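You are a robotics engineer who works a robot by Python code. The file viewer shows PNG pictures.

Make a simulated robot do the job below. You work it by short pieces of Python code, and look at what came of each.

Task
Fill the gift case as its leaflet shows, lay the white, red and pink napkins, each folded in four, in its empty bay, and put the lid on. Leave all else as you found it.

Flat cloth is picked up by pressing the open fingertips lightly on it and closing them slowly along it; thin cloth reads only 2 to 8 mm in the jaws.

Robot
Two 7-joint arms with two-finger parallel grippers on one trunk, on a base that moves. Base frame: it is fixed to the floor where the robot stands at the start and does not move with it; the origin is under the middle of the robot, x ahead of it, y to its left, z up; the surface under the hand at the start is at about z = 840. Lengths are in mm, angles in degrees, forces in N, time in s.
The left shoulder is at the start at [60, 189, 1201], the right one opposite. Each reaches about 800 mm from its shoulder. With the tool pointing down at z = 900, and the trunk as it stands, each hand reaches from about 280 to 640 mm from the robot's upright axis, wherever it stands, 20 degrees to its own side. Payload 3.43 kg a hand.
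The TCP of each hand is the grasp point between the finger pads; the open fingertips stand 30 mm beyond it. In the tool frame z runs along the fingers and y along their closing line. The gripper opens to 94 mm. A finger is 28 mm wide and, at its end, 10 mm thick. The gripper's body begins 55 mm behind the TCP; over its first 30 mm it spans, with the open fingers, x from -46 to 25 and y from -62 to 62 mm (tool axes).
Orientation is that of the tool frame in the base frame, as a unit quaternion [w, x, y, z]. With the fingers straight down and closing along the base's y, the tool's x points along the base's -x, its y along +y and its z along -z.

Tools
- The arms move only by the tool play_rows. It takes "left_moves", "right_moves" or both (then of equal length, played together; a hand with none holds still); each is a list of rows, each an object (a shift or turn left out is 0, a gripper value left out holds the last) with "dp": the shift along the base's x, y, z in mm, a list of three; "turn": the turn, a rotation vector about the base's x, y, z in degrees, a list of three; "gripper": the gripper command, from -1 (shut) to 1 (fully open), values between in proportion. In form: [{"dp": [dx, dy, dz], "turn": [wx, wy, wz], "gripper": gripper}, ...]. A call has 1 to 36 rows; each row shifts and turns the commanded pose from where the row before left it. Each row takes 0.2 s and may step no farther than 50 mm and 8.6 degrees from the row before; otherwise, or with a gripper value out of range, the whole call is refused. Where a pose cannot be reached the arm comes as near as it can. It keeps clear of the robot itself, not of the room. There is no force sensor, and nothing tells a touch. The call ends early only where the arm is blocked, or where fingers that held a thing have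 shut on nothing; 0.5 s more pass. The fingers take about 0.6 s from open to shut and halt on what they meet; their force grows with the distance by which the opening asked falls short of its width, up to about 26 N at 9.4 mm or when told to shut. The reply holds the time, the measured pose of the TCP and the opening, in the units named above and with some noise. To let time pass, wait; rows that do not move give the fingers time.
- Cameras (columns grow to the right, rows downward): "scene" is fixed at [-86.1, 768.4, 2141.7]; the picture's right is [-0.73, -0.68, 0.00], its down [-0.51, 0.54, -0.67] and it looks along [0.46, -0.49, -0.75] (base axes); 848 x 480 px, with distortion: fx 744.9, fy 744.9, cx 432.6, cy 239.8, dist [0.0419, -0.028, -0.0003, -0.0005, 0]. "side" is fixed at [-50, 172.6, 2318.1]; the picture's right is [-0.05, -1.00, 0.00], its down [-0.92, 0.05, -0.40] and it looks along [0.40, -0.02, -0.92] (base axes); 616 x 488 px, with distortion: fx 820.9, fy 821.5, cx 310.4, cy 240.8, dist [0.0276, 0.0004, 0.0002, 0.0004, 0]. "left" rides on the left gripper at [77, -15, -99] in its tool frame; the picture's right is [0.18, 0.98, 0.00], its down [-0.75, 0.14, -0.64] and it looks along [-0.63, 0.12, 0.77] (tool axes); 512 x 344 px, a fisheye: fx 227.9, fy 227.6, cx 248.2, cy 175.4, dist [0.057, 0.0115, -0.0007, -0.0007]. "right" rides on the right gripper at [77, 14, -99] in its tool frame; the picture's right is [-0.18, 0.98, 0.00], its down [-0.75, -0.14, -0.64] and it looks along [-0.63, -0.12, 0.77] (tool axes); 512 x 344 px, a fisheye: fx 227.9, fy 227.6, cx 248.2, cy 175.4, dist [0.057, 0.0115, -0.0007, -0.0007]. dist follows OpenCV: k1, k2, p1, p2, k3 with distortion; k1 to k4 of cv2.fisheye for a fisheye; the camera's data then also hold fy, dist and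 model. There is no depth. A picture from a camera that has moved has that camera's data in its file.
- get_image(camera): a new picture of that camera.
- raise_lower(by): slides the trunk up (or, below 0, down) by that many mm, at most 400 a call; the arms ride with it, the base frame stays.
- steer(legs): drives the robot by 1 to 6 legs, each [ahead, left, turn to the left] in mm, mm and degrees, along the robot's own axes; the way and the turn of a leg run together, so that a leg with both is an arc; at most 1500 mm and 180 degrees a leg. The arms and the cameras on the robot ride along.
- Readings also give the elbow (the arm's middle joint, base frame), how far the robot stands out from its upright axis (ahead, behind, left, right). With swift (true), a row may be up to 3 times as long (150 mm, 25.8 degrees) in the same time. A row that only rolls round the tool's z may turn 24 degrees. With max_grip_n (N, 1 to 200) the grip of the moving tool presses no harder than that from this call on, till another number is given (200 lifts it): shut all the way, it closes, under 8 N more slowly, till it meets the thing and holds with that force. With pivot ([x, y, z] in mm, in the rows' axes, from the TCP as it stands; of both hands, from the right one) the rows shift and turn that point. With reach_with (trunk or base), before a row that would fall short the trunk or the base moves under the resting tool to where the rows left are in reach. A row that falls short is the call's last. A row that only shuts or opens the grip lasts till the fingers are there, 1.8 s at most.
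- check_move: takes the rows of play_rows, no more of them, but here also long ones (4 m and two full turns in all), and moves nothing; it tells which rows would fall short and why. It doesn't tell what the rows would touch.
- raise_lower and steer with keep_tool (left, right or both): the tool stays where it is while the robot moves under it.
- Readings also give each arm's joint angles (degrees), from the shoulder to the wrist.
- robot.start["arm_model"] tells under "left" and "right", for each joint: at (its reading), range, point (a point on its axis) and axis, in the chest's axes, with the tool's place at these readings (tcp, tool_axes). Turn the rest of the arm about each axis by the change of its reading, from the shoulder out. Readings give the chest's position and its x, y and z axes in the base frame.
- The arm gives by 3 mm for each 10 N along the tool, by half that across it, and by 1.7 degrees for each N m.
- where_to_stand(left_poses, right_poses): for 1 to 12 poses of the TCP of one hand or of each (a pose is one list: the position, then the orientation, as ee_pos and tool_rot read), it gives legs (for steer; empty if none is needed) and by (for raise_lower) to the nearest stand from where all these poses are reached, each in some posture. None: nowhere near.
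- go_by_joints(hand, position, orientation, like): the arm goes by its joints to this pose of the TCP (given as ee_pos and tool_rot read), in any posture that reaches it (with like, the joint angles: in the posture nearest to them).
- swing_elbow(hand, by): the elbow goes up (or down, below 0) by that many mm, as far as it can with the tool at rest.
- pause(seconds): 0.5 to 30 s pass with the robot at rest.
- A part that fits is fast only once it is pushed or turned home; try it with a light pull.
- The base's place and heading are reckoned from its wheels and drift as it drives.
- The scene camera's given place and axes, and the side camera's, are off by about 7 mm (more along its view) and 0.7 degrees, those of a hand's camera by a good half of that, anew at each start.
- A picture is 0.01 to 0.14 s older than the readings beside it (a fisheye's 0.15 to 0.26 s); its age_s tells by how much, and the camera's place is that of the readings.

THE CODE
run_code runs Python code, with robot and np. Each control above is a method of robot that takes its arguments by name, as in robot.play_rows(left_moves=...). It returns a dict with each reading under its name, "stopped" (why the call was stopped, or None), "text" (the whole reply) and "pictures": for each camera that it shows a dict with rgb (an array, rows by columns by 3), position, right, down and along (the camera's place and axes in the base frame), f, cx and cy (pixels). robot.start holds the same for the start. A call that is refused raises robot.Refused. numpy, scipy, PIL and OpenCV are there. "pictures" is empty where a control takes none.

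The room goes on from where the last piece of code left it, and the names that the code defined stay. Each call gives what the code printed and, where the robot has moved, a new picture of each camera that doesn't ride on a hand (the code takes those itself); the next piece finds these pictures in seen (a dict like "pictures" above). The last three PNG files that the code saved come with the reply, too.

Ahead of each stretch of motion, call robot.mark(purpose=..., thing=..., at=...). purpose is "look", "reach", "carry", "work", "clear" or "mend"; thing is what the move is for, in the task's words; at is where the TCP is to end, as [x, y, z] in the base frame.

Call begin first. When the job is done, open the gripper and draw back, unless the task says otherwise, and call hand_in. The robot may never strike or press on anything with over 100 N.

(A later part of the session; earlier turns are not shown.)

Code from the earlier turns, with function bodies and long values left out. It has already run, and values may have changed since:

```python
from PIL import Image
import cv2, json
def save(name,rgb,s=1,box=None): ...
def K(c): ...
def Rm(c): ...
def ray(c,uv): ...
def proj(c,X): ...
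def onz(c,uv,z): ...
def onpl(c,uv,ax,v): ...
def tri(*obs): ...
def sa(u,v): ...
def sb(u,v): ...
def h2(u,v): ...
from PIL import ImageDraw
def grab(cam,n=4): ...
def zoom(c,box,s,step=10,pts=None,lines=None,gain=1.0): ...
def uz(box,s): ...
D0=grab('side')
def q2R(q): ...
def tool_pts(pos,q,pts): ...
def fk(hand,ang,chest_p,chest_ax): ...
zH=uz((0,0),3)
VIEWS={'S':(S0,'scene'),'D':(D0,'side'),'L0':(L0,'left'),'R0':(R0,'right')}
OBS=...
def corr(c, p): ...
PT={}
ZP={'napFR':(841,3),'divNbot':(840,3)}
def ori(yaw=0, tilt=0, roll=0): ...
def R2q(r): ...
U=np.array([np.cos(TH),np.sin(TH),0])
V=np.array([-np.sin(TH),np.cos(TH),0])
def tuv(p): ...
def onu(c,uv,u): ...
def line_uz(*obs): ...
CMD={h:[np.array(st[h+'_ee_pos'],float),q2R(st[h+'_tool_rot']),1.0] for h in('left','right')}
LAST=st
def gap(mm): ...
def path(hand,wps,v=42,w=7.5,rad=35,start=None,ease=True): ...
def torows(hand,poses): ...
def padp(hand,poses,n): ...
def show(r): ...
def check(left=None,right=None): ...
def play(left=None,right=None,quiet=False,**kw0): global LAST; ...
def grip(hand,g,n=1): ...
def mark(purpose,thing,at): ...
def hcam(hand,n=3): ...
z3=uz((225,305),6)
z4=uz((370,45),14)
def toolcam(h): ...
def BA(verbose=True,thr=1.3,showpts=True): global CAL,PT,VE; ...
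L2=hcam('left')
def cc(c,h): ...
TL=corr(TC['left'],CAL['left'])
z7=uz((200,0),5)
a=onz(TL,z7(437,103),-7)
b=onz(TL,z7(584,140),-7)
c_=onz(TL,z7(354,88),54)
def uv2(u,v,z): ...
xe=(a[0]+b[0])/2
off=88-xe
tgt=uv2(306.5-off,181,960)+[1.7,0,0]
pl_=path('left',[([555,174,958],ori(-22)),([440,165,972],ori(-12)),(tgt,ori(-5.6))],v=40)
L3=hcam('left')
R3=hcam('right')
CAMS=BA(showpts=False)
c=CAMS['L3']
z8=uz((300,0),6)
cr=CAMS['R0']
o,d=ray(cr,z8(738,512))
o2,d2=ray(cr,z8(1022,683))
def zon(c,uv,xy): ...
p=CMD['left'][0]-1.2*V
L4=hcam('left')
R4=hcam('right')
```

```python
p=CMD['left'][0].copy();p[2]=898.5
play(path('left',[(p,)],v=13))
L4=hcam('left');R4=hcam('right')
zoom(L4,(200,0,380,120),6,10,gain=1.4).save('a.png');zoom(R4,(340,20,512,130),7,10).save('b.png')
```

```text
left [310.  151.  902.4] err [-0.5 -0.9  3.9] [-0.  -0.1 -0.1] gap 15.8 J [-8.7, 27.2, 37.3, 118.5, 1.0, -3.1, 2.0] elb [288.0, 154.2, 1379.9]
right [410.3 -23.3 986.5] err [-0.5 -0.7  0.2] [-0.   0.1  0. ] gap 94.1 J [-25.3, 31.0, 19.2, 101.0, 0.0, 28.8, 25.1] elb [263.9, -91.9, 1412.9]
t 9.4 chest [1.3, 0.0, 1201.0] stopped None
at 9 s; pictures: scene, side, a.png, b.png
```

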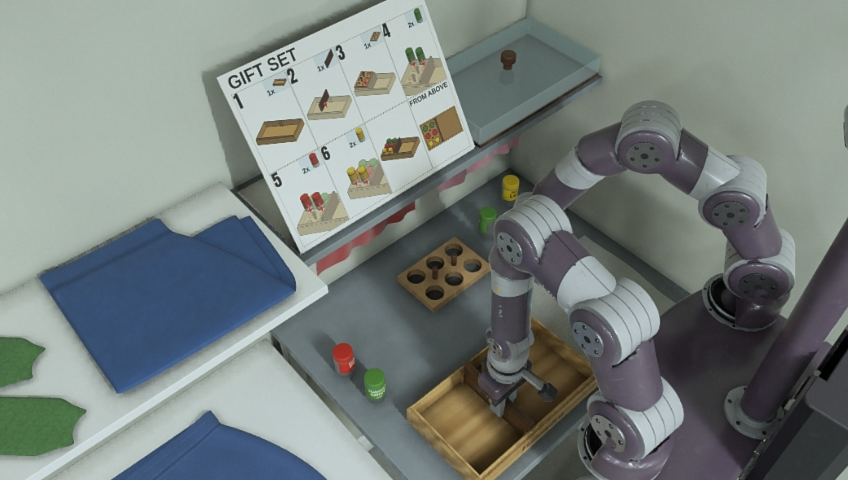

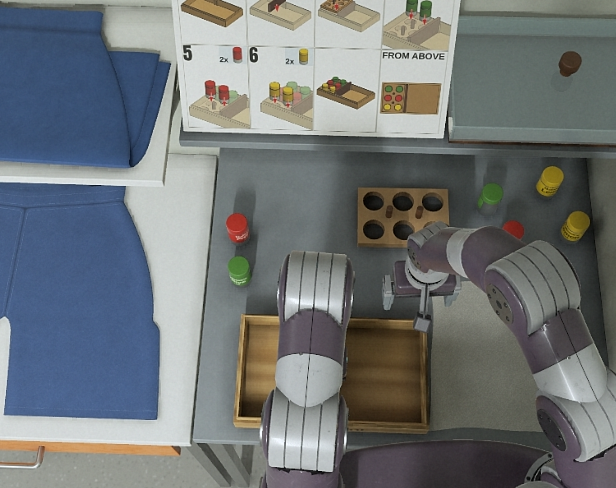

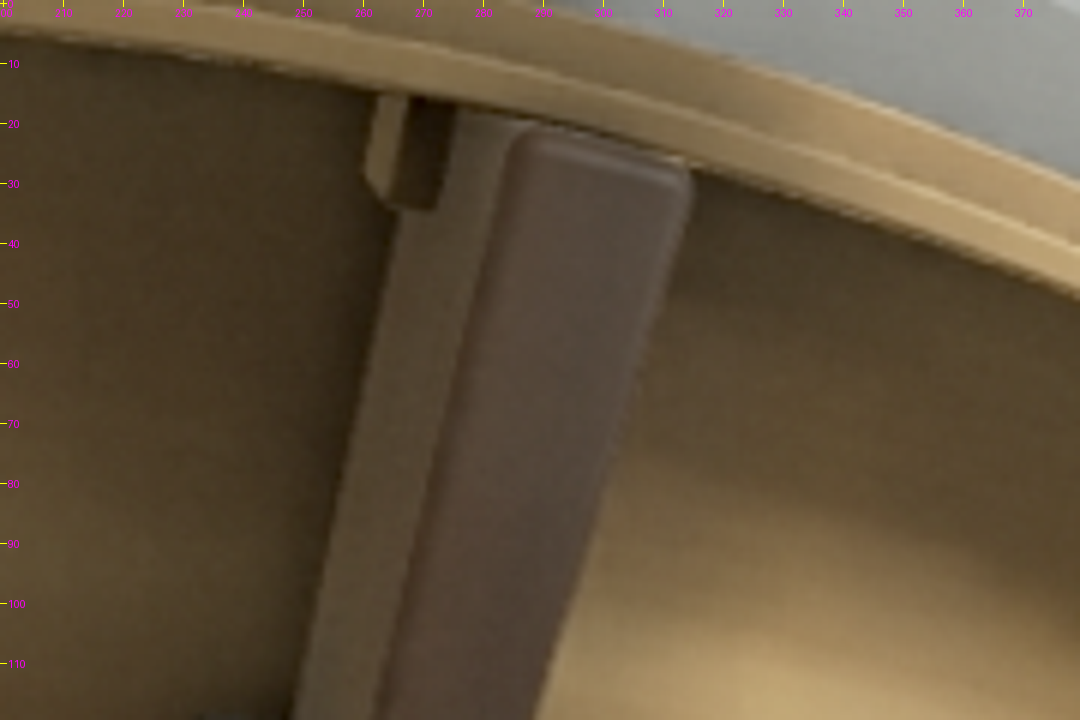

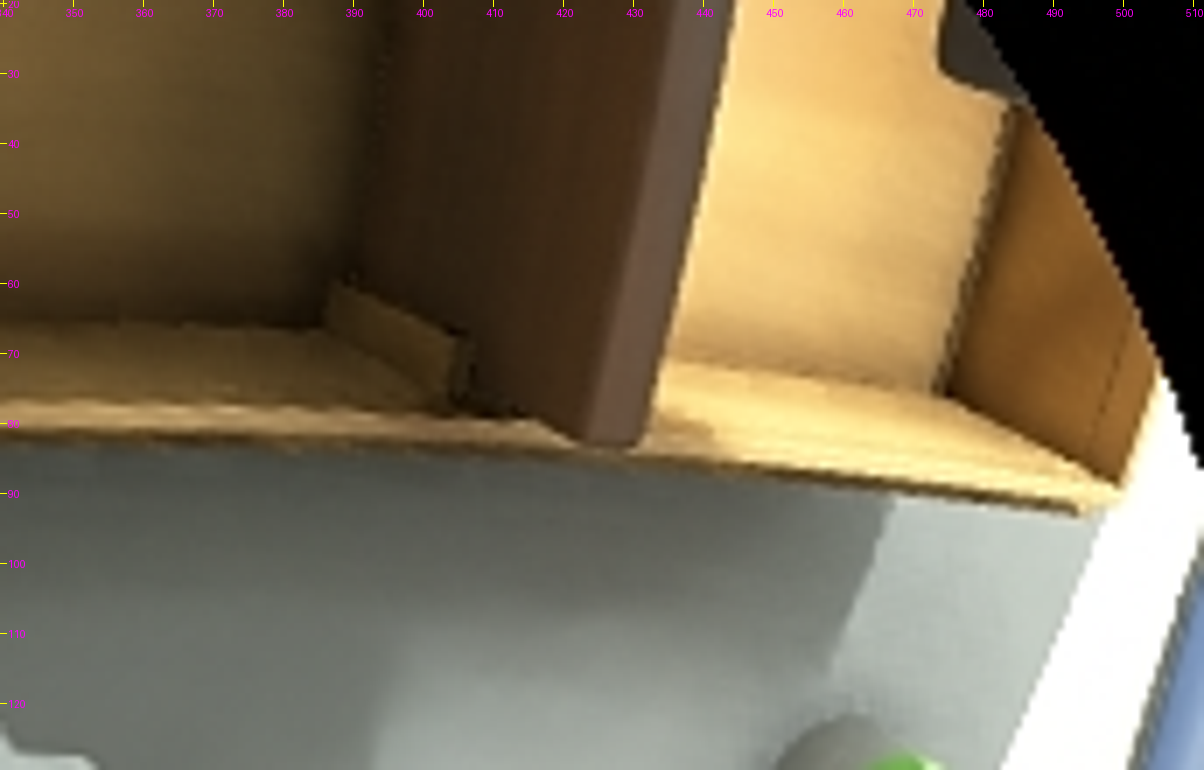

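```python
mark('clear','divider',[400,385,1000])
play(grip('left',gap(45)),quiet=True)
p=CMD['left'][0]
pl_=path('left',[(p+[0,0,70],),([400,385,1000],ori(-5.3),gap(62))])
pr_=path('right',[([560,-31,950],ori(-4.4,15))],v=30)
print(check(pl_,pr_))
mark('reach','tray',[621,-35.5,892])
play(pl_,pr_)
R5=hcam('right');L5=hcam('left');S5=grab('scene');D5=grab('side')
zoom(R5,(0,0,512,344),3,20).save('a.png');zoom(L5,(0,0,512,344),2,20).save('b.png')
```

```text
every row is in reach
left [ 398.9  384.1 1001.3] err [-1.1 -0.9  1.3] [ 0.3 -0.   0. ] gap 60.8 J [29.9, 29.1, 18.9, 100.9, -0.4, 30.8, -34.8] elb [249.1, 297.9, 1422.0]
right [559.4 -31.6 951.2] err [-0.6 -0.6  1.2] [0.1 0.  0.1] gap 94.1 J [-19.8, 48.5, 17.0, 76.4, -14.4, 24.8, 36.5] elb [320.8, -94.9, 1341.9]
t 13.0 chest [2.4, 1.4, 1202.0] stopped None
at 13 s; pictures: scene, side, a.png, b.png
```

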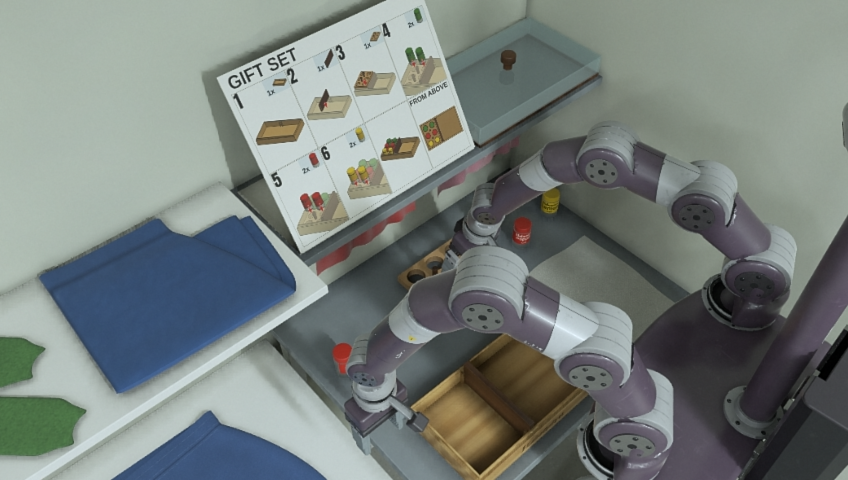

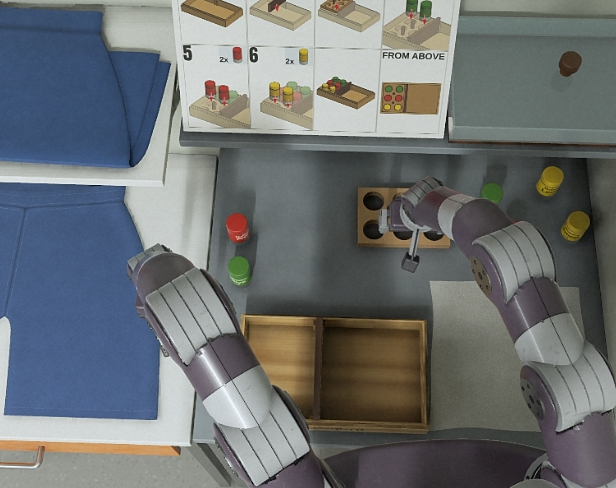

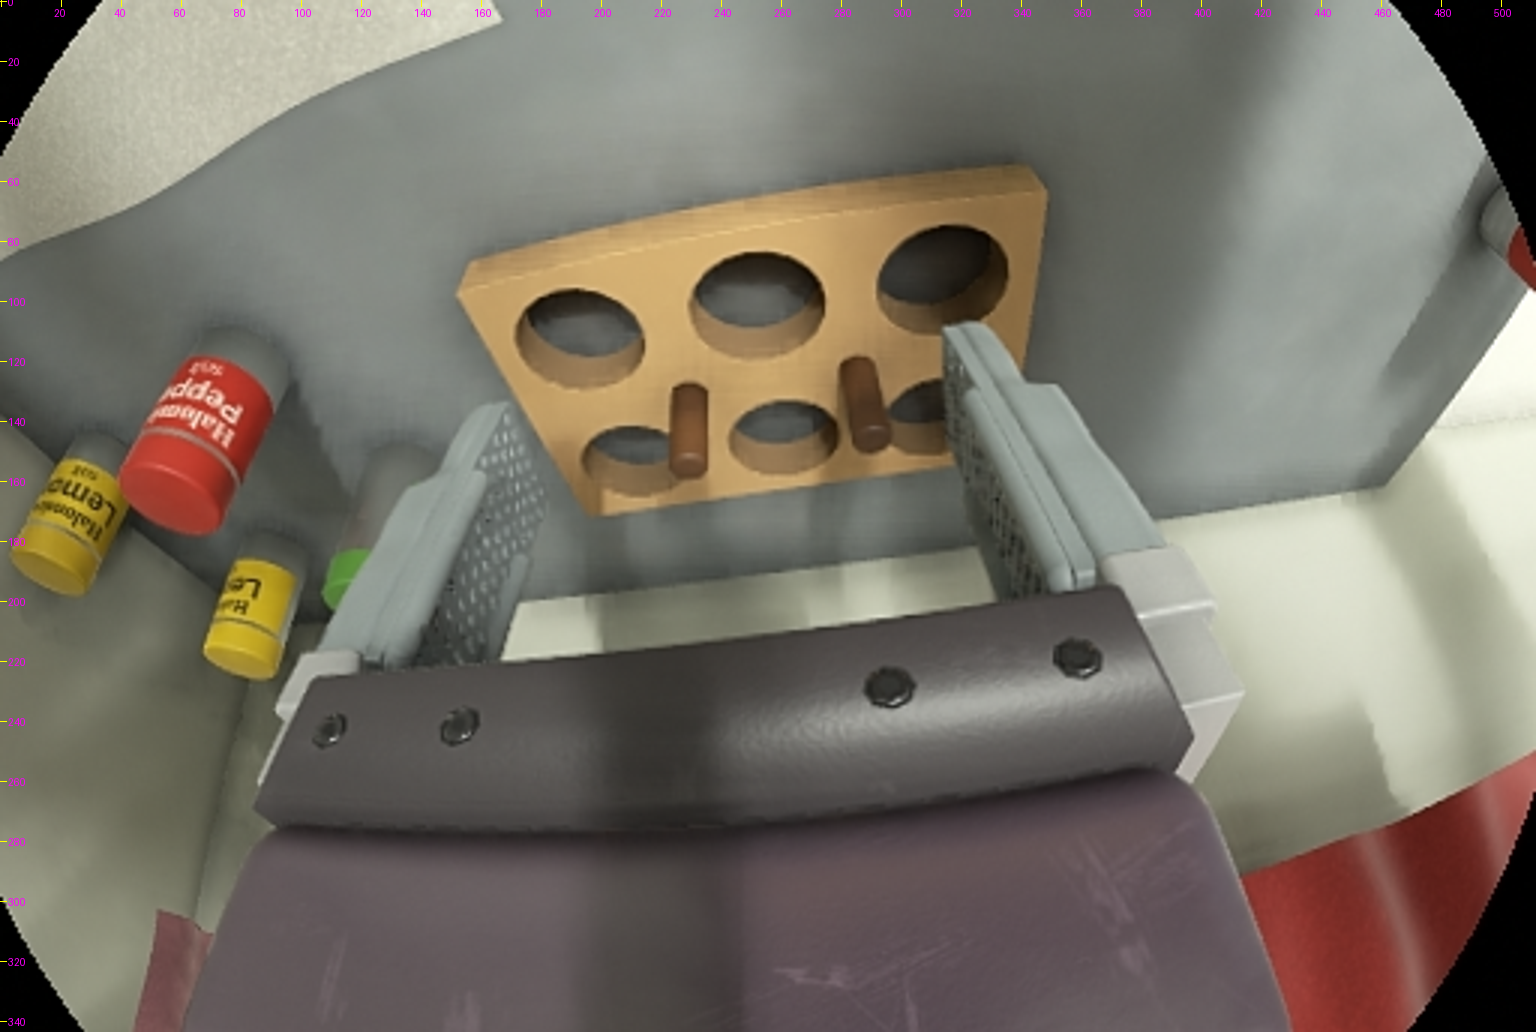

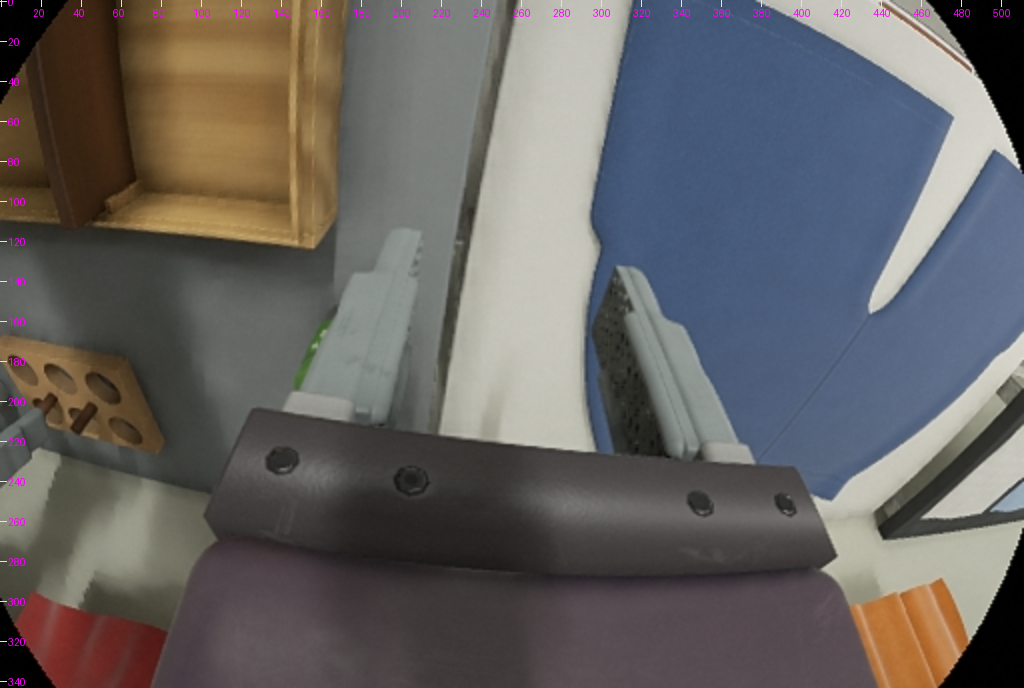

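```python
VIEWS['R5']=(R5,'right');VIEWS['L2']=(L2,'left')
for n,uv in dict(trayNR=(457,294),trayNL=(1047,191),trayFR=(591,516),hNR=(581,339),hNM=(757,305),hNL=(942,280),hFM=(783,438),pegL=(872,441),pegR=(688,468),napFL=(503,22),redR=(168,505),yelN=(47,571),yelF=(240,662)).items(): OBS[n]['R5']=zH(*uv)
OBS['pinkBR']['R5']=zH(158,910)
for n,uv in dict(trayNR=(38,571),trayNL=(376,514),hNR=(121,617),hNM=(213,608),pegL=(281,745),pegR=(172,741),redL=(1338,587),greenR=(33,798)).items(): OBS[n]['L2']=zH(*uv)
OBS['trayNLb']={'R5':zH(1029,166),'L2':zH(394,478),'R0':zH(965,543)};ZP['trayNLb']=(840,2)
OBS['trayNRb']={'R5':zH(470,263),'L2':zH(60,543),'R0':zH(611,566)};ZP['trayNRb']=(840,2)
OBS['redR']['S']=(522.6,224.3);OBS['yelN']['S']=(551,194)
del OBS['redR']['S'],OBS['yelN']['S']
CAMS=BA()
```

```text
res S cFL [-1.5 -1.1]
 res L1 cFR [-1.   1.7]
 res L1 pinkBR [-0.8 -2.2]
 tips left [ 0.1 -0.4 -0.3 -0.2 -0.4  0.6  0.4  0.4  0.  -0.4 -0.3  0.8]
 tips right [-0.3 -0.6  2.   2.  -0.3 -0.5  0.  -0.6]
cost 70.00727450251142 [33.7 45.3 48.6]
scene [4.51, -4.32, -3.39, 0.22, 0.05, 0.65]
side [0.34, 4.27, 10.2, -0.05, -0.36, 0.57]
left [-5.39, -1.22, 3.44, 0.02, 0.08, 0.09]
right [3.74, 0.58, 1.31, -0.42, -0.07, -0.01]
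L0 [-1.85, -1.01, -0.59, -0.1, 0.07, -0.01]
R0 [1.15, -1.08, 1.72, -0.05, -0.23, -0.31]
L1 [-1.5, 0.58, 0.51, 0.15, 0.16, 0.13]
L3 [-1.64, 2.48, -1.17, 0.03, -0.13, 0.06]
R5 [1.06, -4.03, 1.57, -0.08, -0.07, -0.12]
L2 [-1.08, 0.74, -1.57, 0.17, 0.11, 0.03]
trayFL [691.2  48.2 855.9] uv [683.7 111.9]
trayFR [ 676.8 -127.6  855.3] uv [685.7 -64.6]
trayNL [572.5  58.8 855.1] uv [564.6 111.5]
hFL [659.   21.  857.6] uv [654.2  81.8]
hFM [655.5 -37.7 855.1] uv [656.1  23. ]
hFR [650.2 -94.7 856.3] uv [656.2 -34.2]
hNL [598.2  25.7 854.5] uv [593.3  80.9]
hNM [592.3 -32.  855.6] uv [592.7  22.9]
pegL [626.8  -6.  889.6] uv [624.6  51.9]
pegR [622.2 -63.8 889.3] uv [625.4  -6.1]
redL [606.4 286.  907.5] uv [577.4 340.8]
greenL [517.6 285.  909.1] uv [489.1 331.6]
yelN [ 569.9 -353.8  906.3] uv [ 600.1 -299.6]
yelF [ 667.9 -321.9  906.7] uv [ 694.7 -258.8]
greenR [ 639.8 -201.9  906. ] uv [ 655.8 -141.9]
divNtop [500.9 199.5 901.2] uv [480.4 244.9]
divNbot [501.4 199.4 840.4] uv [480.8 244.9]
divFtop [660.1 127.4 902.5] uv [645.5 187.8]
napFR [ 460.7 -347.2  841. ] uv [ 490.8 -303.1]
shorts [267.8 449.5 806.4] uv [225.2 472.4]
knob [ 643.7 -236.4 1314.7] uv [ 662.8 -176. ]
leafBL [ 602.   333.6 1248.4] uv [568.6 387.7]
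leafBR [ 568.9  -52.8 1241.8] uv [571.4  -0.1]
cNL [244.9 292.9 894.1] uv [216.8 314.3]
cFR [395.3 -40.8 888.2] uv [397.4  -4.1]
cFL [423.1 276.4 892.9] uv [395.7 314.3]
ribFR [402.4 135.6 883.5] uv [388.1 172.2]
ribFL [403.9 152.2 884.3] uv [388.1 188.8]
ribNL [242.2 168.4 885.3] uv [225.6 190.1]
ribNR [241.5 151.6 879.1] uv [226.4 173.3]
napFL [492.1 -72.2 840.1] uv [496.6 -26.4]
redR [ 558.5 -229.1  907.8] uv [ 577.3 -176.5]
pinkBR [ 649.  -310.3 1032.6] uv [ 674.9 -249.1]
trayNR [ 557.2 -117.5  855.7] uv [565.7 -65.5]
hNR [587.3 -89.3 855.8] uv [593.1 -34.7]
cNR [216.1 -18.2 896.2] uv [216.9   1.8]
trayNLb [571.7  58.8 840.5] uv [563.9 111.4]
trayNRb [ 556.4 -117.1  840.1] uv [564.8 -65.2]
at 13 s; pictures: none, as the robot has not moved
```

```python
def ortho(c,z,ur,vr,s=4,step=20,gain=1.0,pts=None,lines=None,frame=None,grid=False):
    """top view in table frame: up=+u, left=+v"""
    Uu,Vv=(U,V) if frame is None else frame
    us=ur[1]-(np.arange(int((ur[1]-ur[0])*s))+.5)/s;vs=vr[1]-(np.arange(int((vr[1]-vr[0])*s))+.5)/s
    uu,vv=np.meshgrid(us,vs,indexing='ij');X=uu[...,None]*Uu+vv[...,None]*Vv+np.array([0,0,z])
    X=X.reshape(-1,3);q=(X-c['position'])@Rm(c).T
    if c['model']=='fisheye': m=proj(c,X)
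    else:
        x=q[:,0]/q[:,2];y=q[:,1]/q[:,2];r2=x*x+y*y;k=c['dist'];f=1+k[0]*r2+k[1]*r2*r2
        m=np.c_[c['cx']+c['f']*(x*f+2*k[2]*x*y+k[3]*(r2+2*x*x)),c['cy']+c['fy']*(y*f+k[2]*(r2+2*y*y)+2*k[3]*x*y)]
    m=m.reshape(len(us),len(vs),2).astype('float32')
    rgb=cv2.remap(c['rgb'],m[...,0],m[...,1],cv2.INTER_CUBIC)
    if gain!=1: rgb=(255*(rgb/255.)**(1/gain)).astype('uint8')
    im=Image.fromarray(rgb);d=ImageDraw.Draw(im,'RGBA');T=lambda u,v:((vr[1]-v)*s,(ur[1]-u)*s)
    if step:
        for v in range(-(-int(vr[0])//step)*step,int(vr[1]),step):
            x=T(0,v)[0];d.line([(x,0),(x,im.height if grid else 7)],fill=(255,255,0,70 if grid else 255));d.text((x-8,8),str(v),fill=(255,0,255))
        for u in range(-(-int(ur[0])//step)*step,int(ur[1]),step):
            y=T(u,0)[1];d.line([(0,y),(im.width if grid else 7,y)],fill=(255,255,0,70 if grid else 255));d.text((9,y-5),str(u),fill=(255,0,255))
    if pts is not None:
        for p in pts: x,y=T(p[0],p[1]);d.ellipse([x-2,y-2,x+2,y+2],outline=(0,255,255))
    if lines is not None:
        for l in lines: d.line([T(p[0],p[1]) for p in l],fill=(0,255,255))
    return im
R5c=cc(R5,'right')
ortho(R5c,854,(550,700),(-80,130),6,10).save('a.png')
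ortho(CAMS['D']|{'rgb':D0['rgb']},855.5,(550,700),(-80,130),6,10).save('b.png')
```

```text
at 13 s; pictures: a.png, b.png
```

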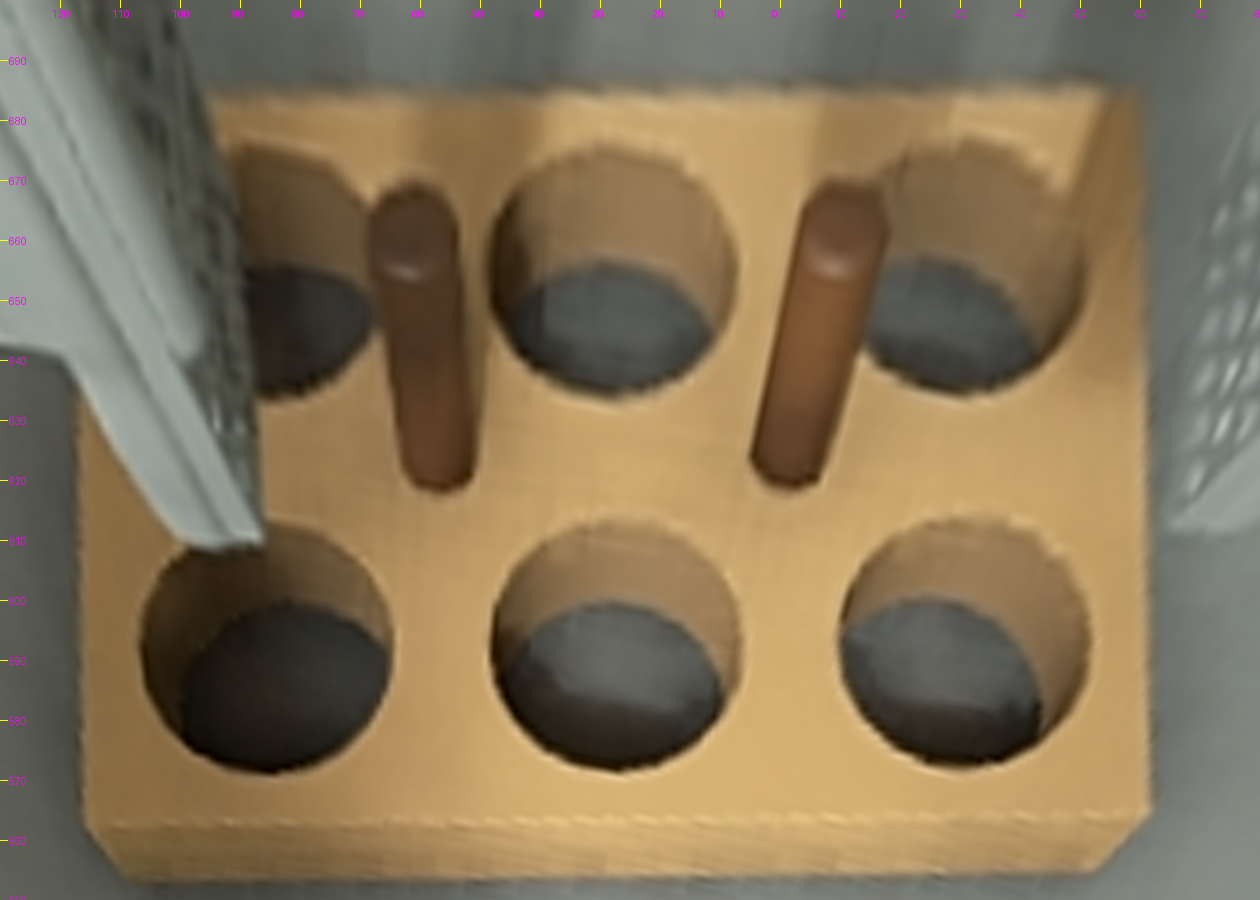

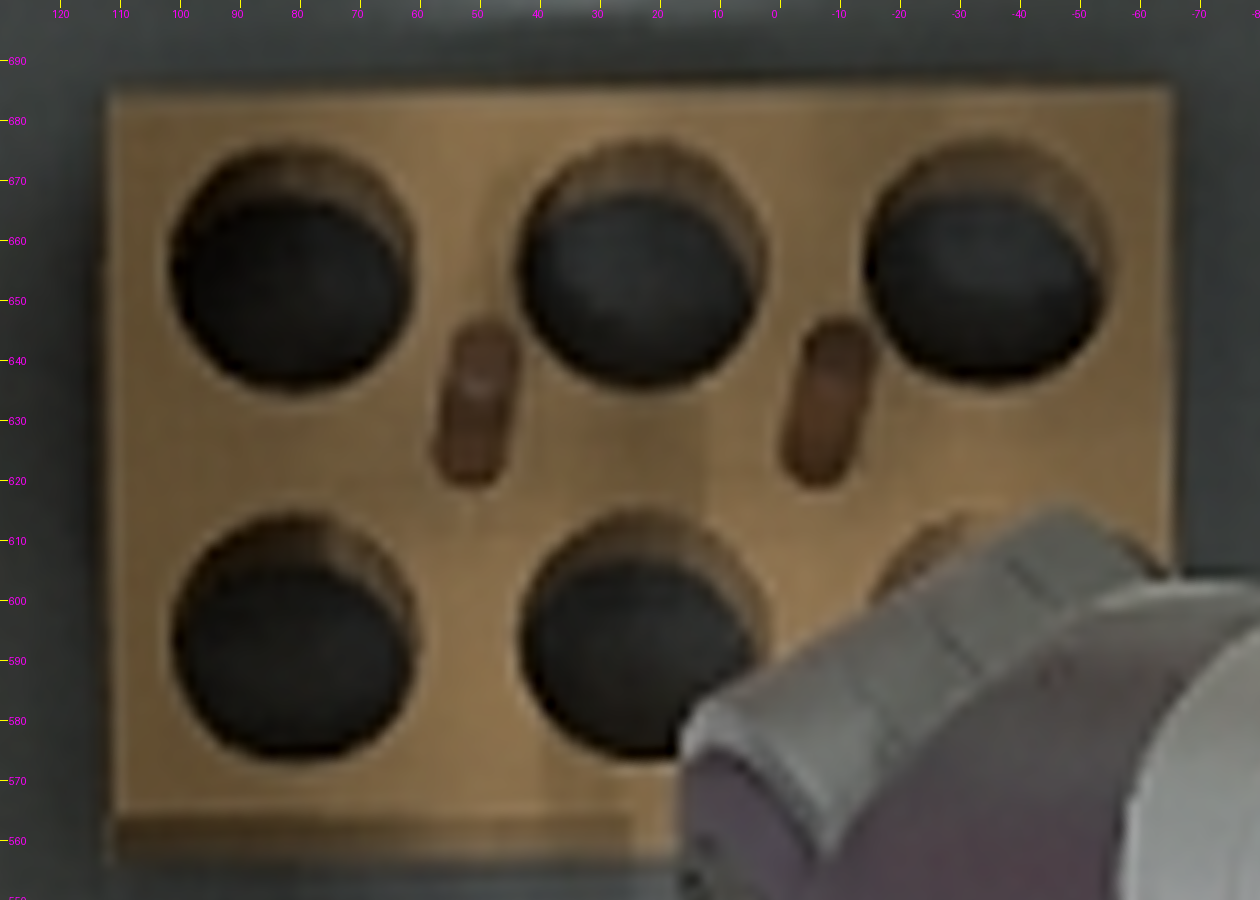

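```python
tg=uv2(619.4,27.5,889.5)+[.6,.6,0]
pr_=path('right',[(tg+[-14,1,32],ori(-4.5,15)),(tg,None,gap(88))],v=28)
print(check(None,pr_))
mark('reach','tray',tg)
play(None,pr_,quiet=True)
play(None,grip('right',-1))
R6=hcam('right');st6=LAST
zoom(R6,(0,0,512,344),3,20).save('a.png')
ortho(cc(R6,'right'),854,(550,700),(-80,130),6,10).save('b.png')
```

```text
every row is in reach
left [ 398.9  384.2 1001.3] err [-1.1 -0.8  1.3] [ 0.3 -0.   0. ] gap 60.8 J [29.9, 29.1, 18.9, 100.9, -0.4, 30.8, -34.9] elb [249.1, 297.9, 1422.0]
right [619.5 -29.9 890.1] err [-0.4 -0.7  0.6] [0.2 0.  0.3] gap 69.9 J [-17.7, 69.6, 9.6, 54.9, -10.1, 32.2, 29.9] elb [357.0, -94.1, 1252.9]
t 15.5 chest [2.7, 1.4, 1202.0] stopped None
at 16 s; pictures: scene, side, a.png, b.png
```

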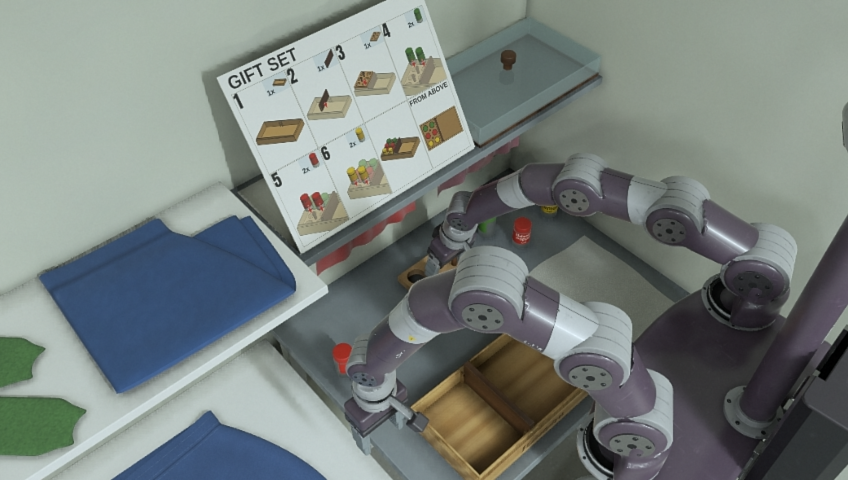

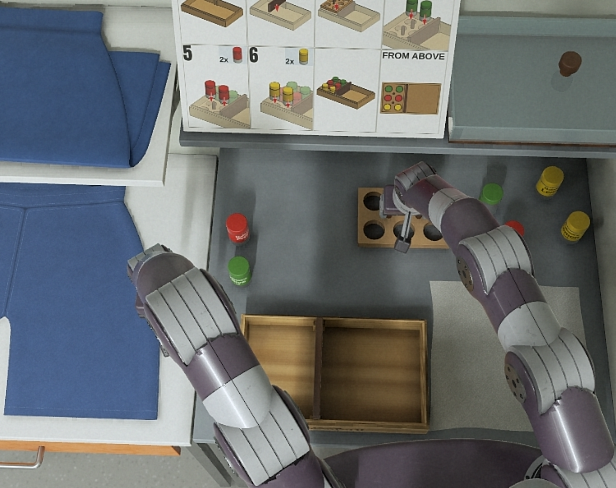

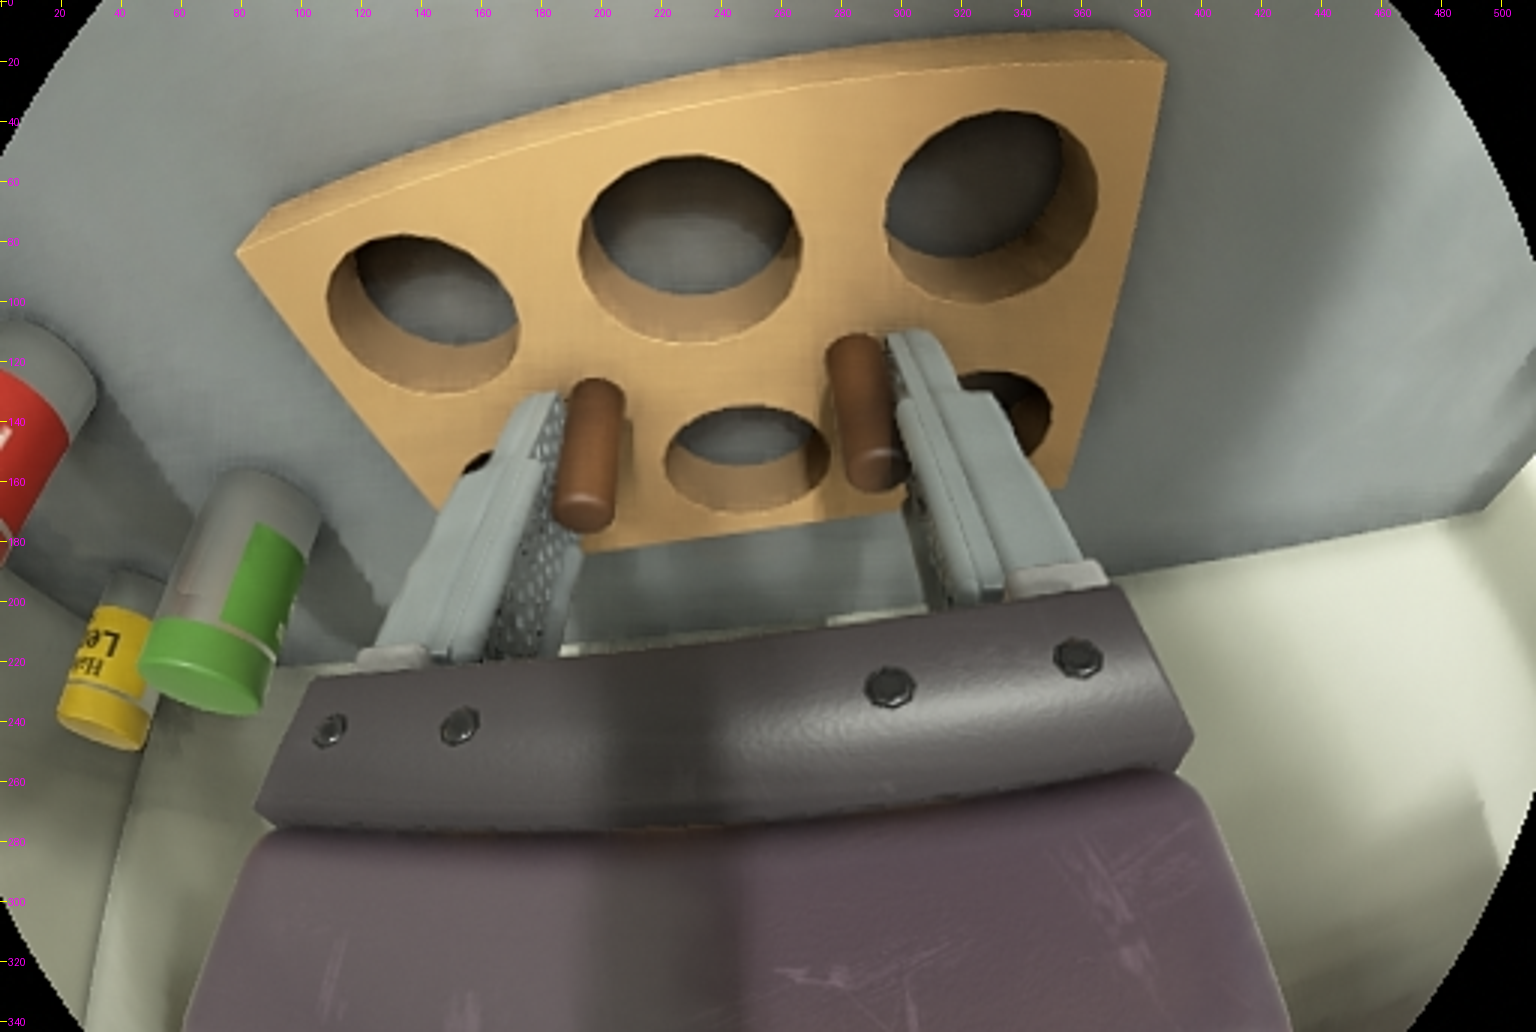

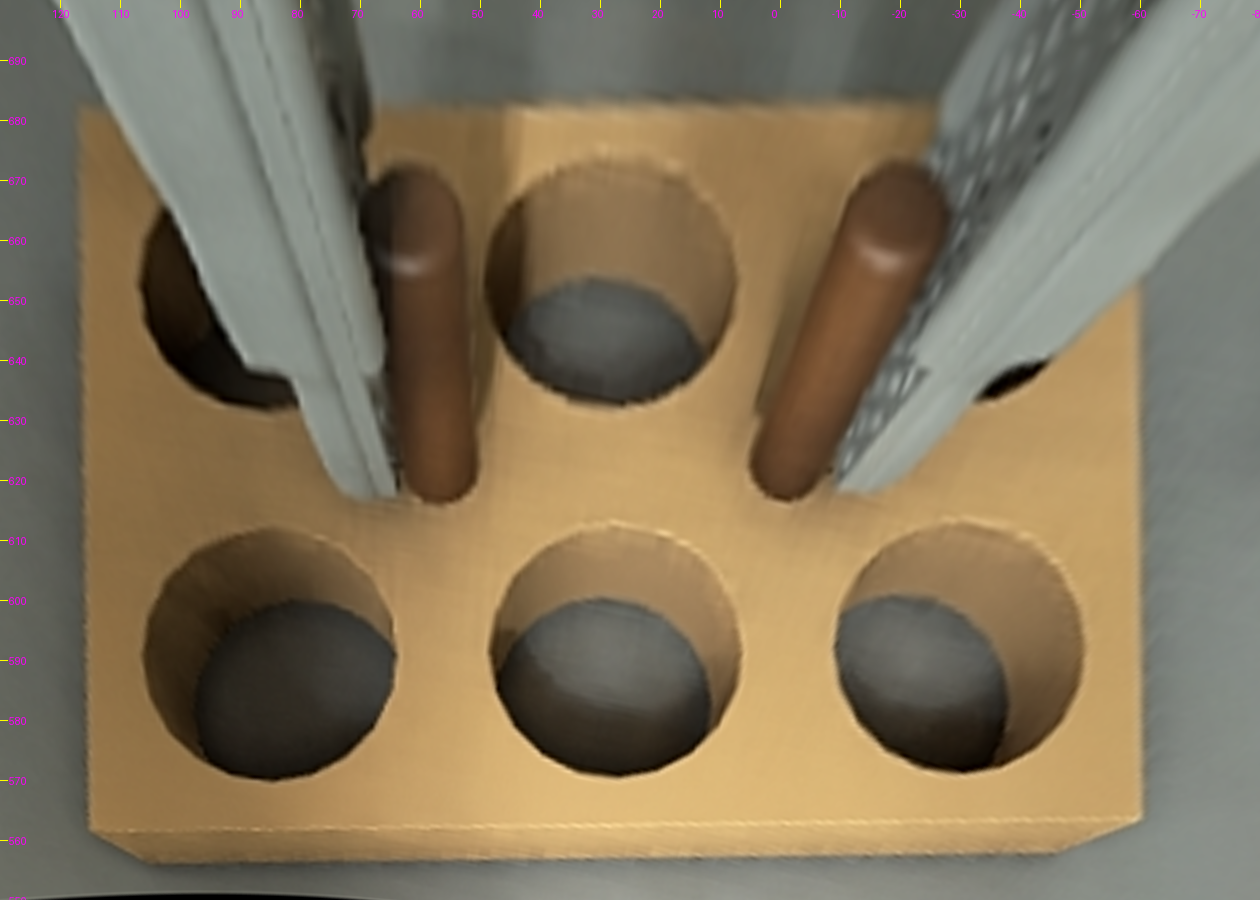

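```python
p=CMD['right'][0];tg=uv2(306.7,248.8,966)+[-.5,3.5,0]
pr_=path('right',[(p+[-25,5,55],ori(-2,15)),([470,80,985],ori(40,15)),(tg+[10,-12,14],ori(82,15)),(tg,ori(84.9,15))],v=40,w=7)
print(len(pr_),check(None,pr_))
mark('carry','tray',tg-[0,0,68])
play(None,pr_)
R7=hcam('right');L7=hcam('left');st7=LAST
zoom(R7,(0,0,512,344),3,20).save('a.png');zoom(L7,(0,0,256,172),5,20).save('b.png')
```

```text
16 every row is in reach
left [ 399.   384.  1001.3] err [-1.  -1.   1.3] [ 0.3 -0.   0. ] gap 60.8 J [29.7, 29.1, 18.9, 100.8, -0.5, 30.8, -34.6] elb [250.0, 297.0, 1422.2]
right [326.5 221.9 966.5] err [-1.4 -1.   0.5] [-0.1  0.3 -0.2] gap 69.9 J [-53.8, 39.6, 22.9, 82.5, 20.0, 23.4, -48.5] elb [211.9, 19.0, 1367.0]
t 19.3 chest [1.7, 1.8, 1202.1] stopped None
at 19 s; pictures: scene, side, a.png, b.png
```

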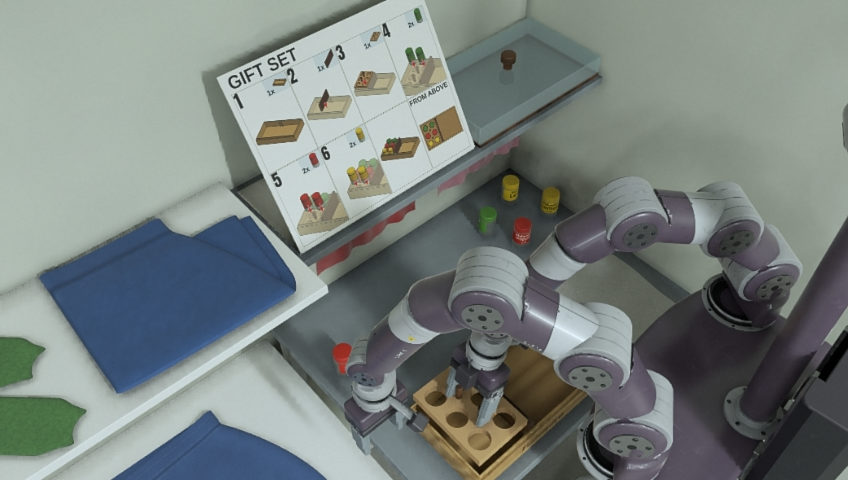

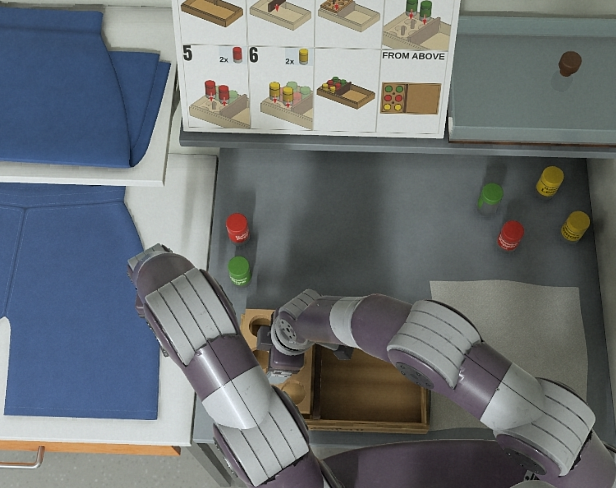

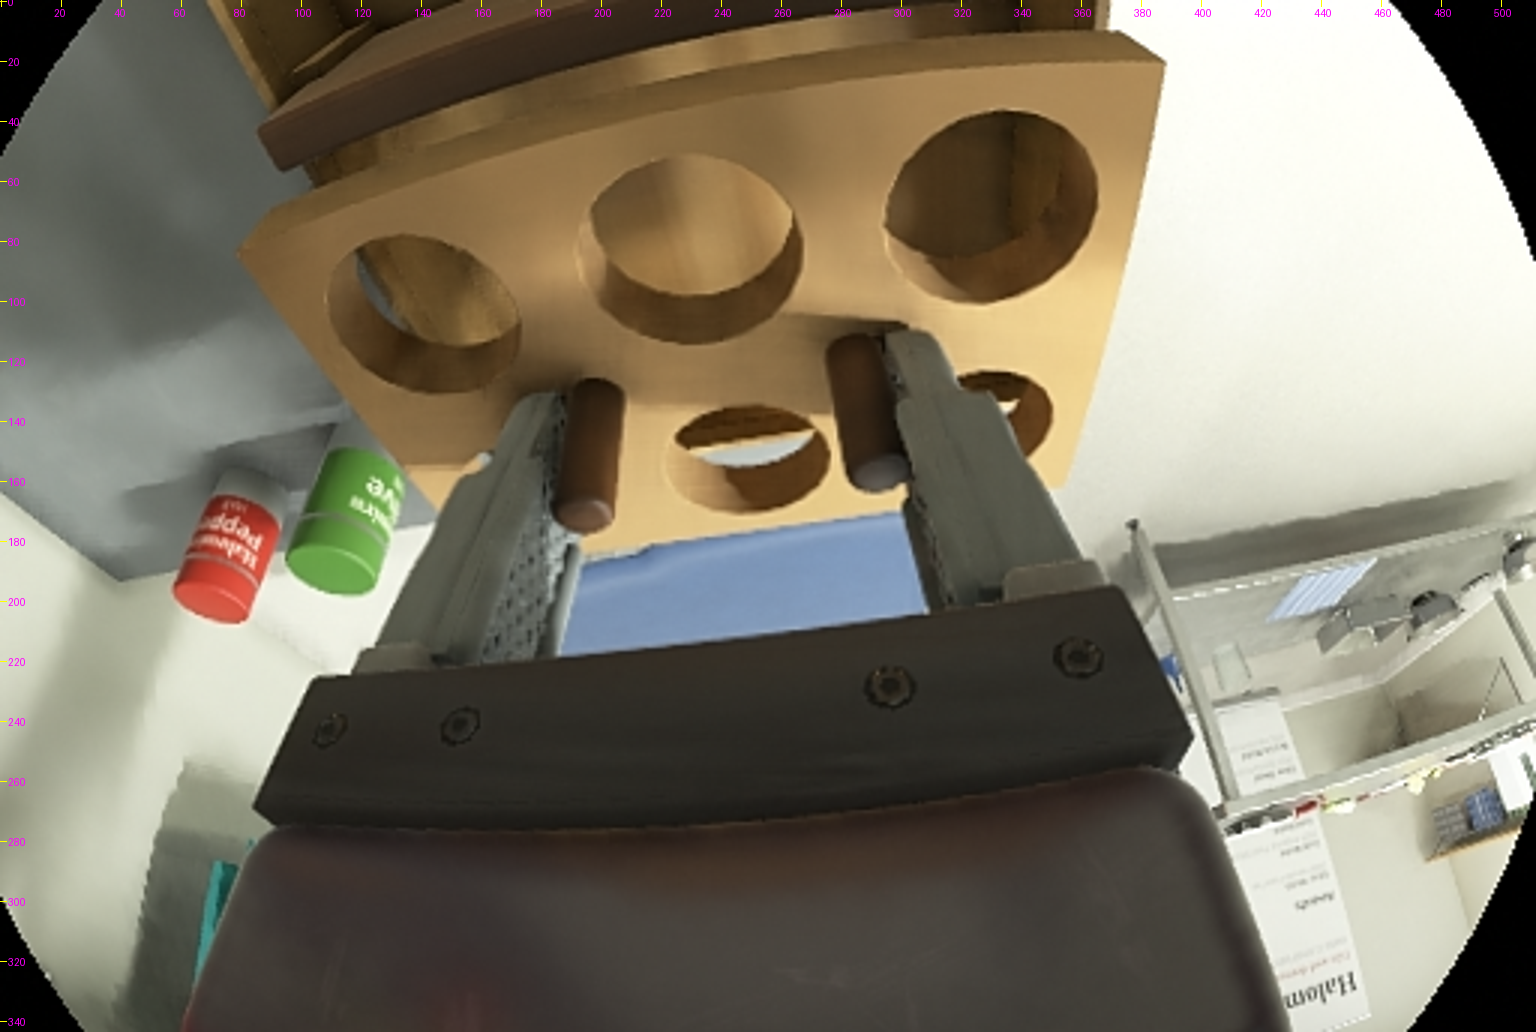

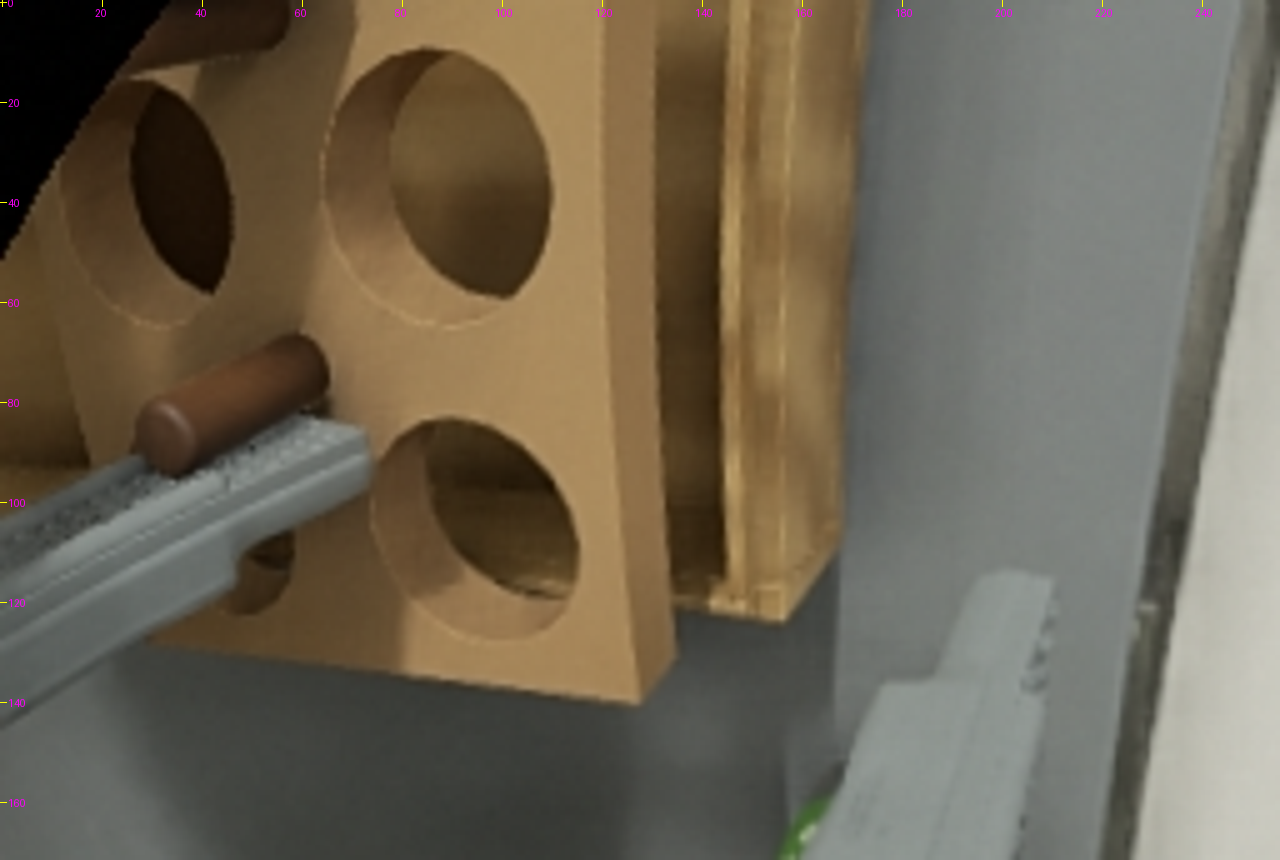

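```python
R7c=cc(R7,'right');L7c=cc(L7,'left')
zt=853.3+966.5-890.1
print('R: tray corners',[tuv(onz(R7c,zH(*uv),zt)) for uv in((237,253),(1166,62),(1062,487))])
print('R: div top far end',[tuv(onz(R7c,zH(*uv),908)) for uv in((257,130),(280,171),(860,0),(600,62),(590,0))])
print('R: near wall inner',tuv(onz(R7c,zH(1094,15),892)),' far wall',tuv(onz(R7c,zH(290,98),892)),tuv(onz(R7c,zH(228,0),892)))
z9=uz((0,0),5)
print('L: tray',[tuv(onz(L7c,z9(*uv),931)) for uv in((640,704),(600,10),(150,647))],[tuv(onz(L7c,z9(*uv),915.5)) for uv in((676,655),(655,10))])
print('L: case',[tuv(onz(L7c,z9(*uv),893.5)) for uv in((726,597),(727,10))])
Sc=CAMS['S'];S7=grab('scene');S7c=Sc|{'rgb':S7['rgb']}
ortho(S7c,931,(190,420),(160,340),5,10).save('a.png');ortho(S7c,893.5,(190,420),(160,340),5,10).save('b.png')
ortho(R7c,908,(190,420),(150,250),5,10,gain=1.5).save('c.png')
```

```text
R: tray corners [array([393. , 193.3, 929.7]), array([217.7, 194.3, 929.7]), array([218.6, 315. , 929.7])]
R: div top far end [array([388.6, 177.1, 908. ]), array([389.1, 187.4, 908. ]), array([267. , 186.4, 908. ]), array([315.6, 188.6, 908. ]), array([313.9, 176.8, 908. ])]
R: near wall inner [213.5 196.9 892. ]  far wall [388.1 176.6 892. ] [389.8 150.9 892. ]
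L: tray [array([402.2, 311.3, 931. ]), array([286.9, 311.8, 931. ]), array([401.9, 190.8, 931. ])] [array([400.6, 312.2, 915.5]), array([286.9, 312.8, 915.5])]
L: case [array([398.9, 314.3, 893.5]), array([286.8, 315.3, 893.5])]
at 19 s; pictures: a.png, b.png, c.png
```

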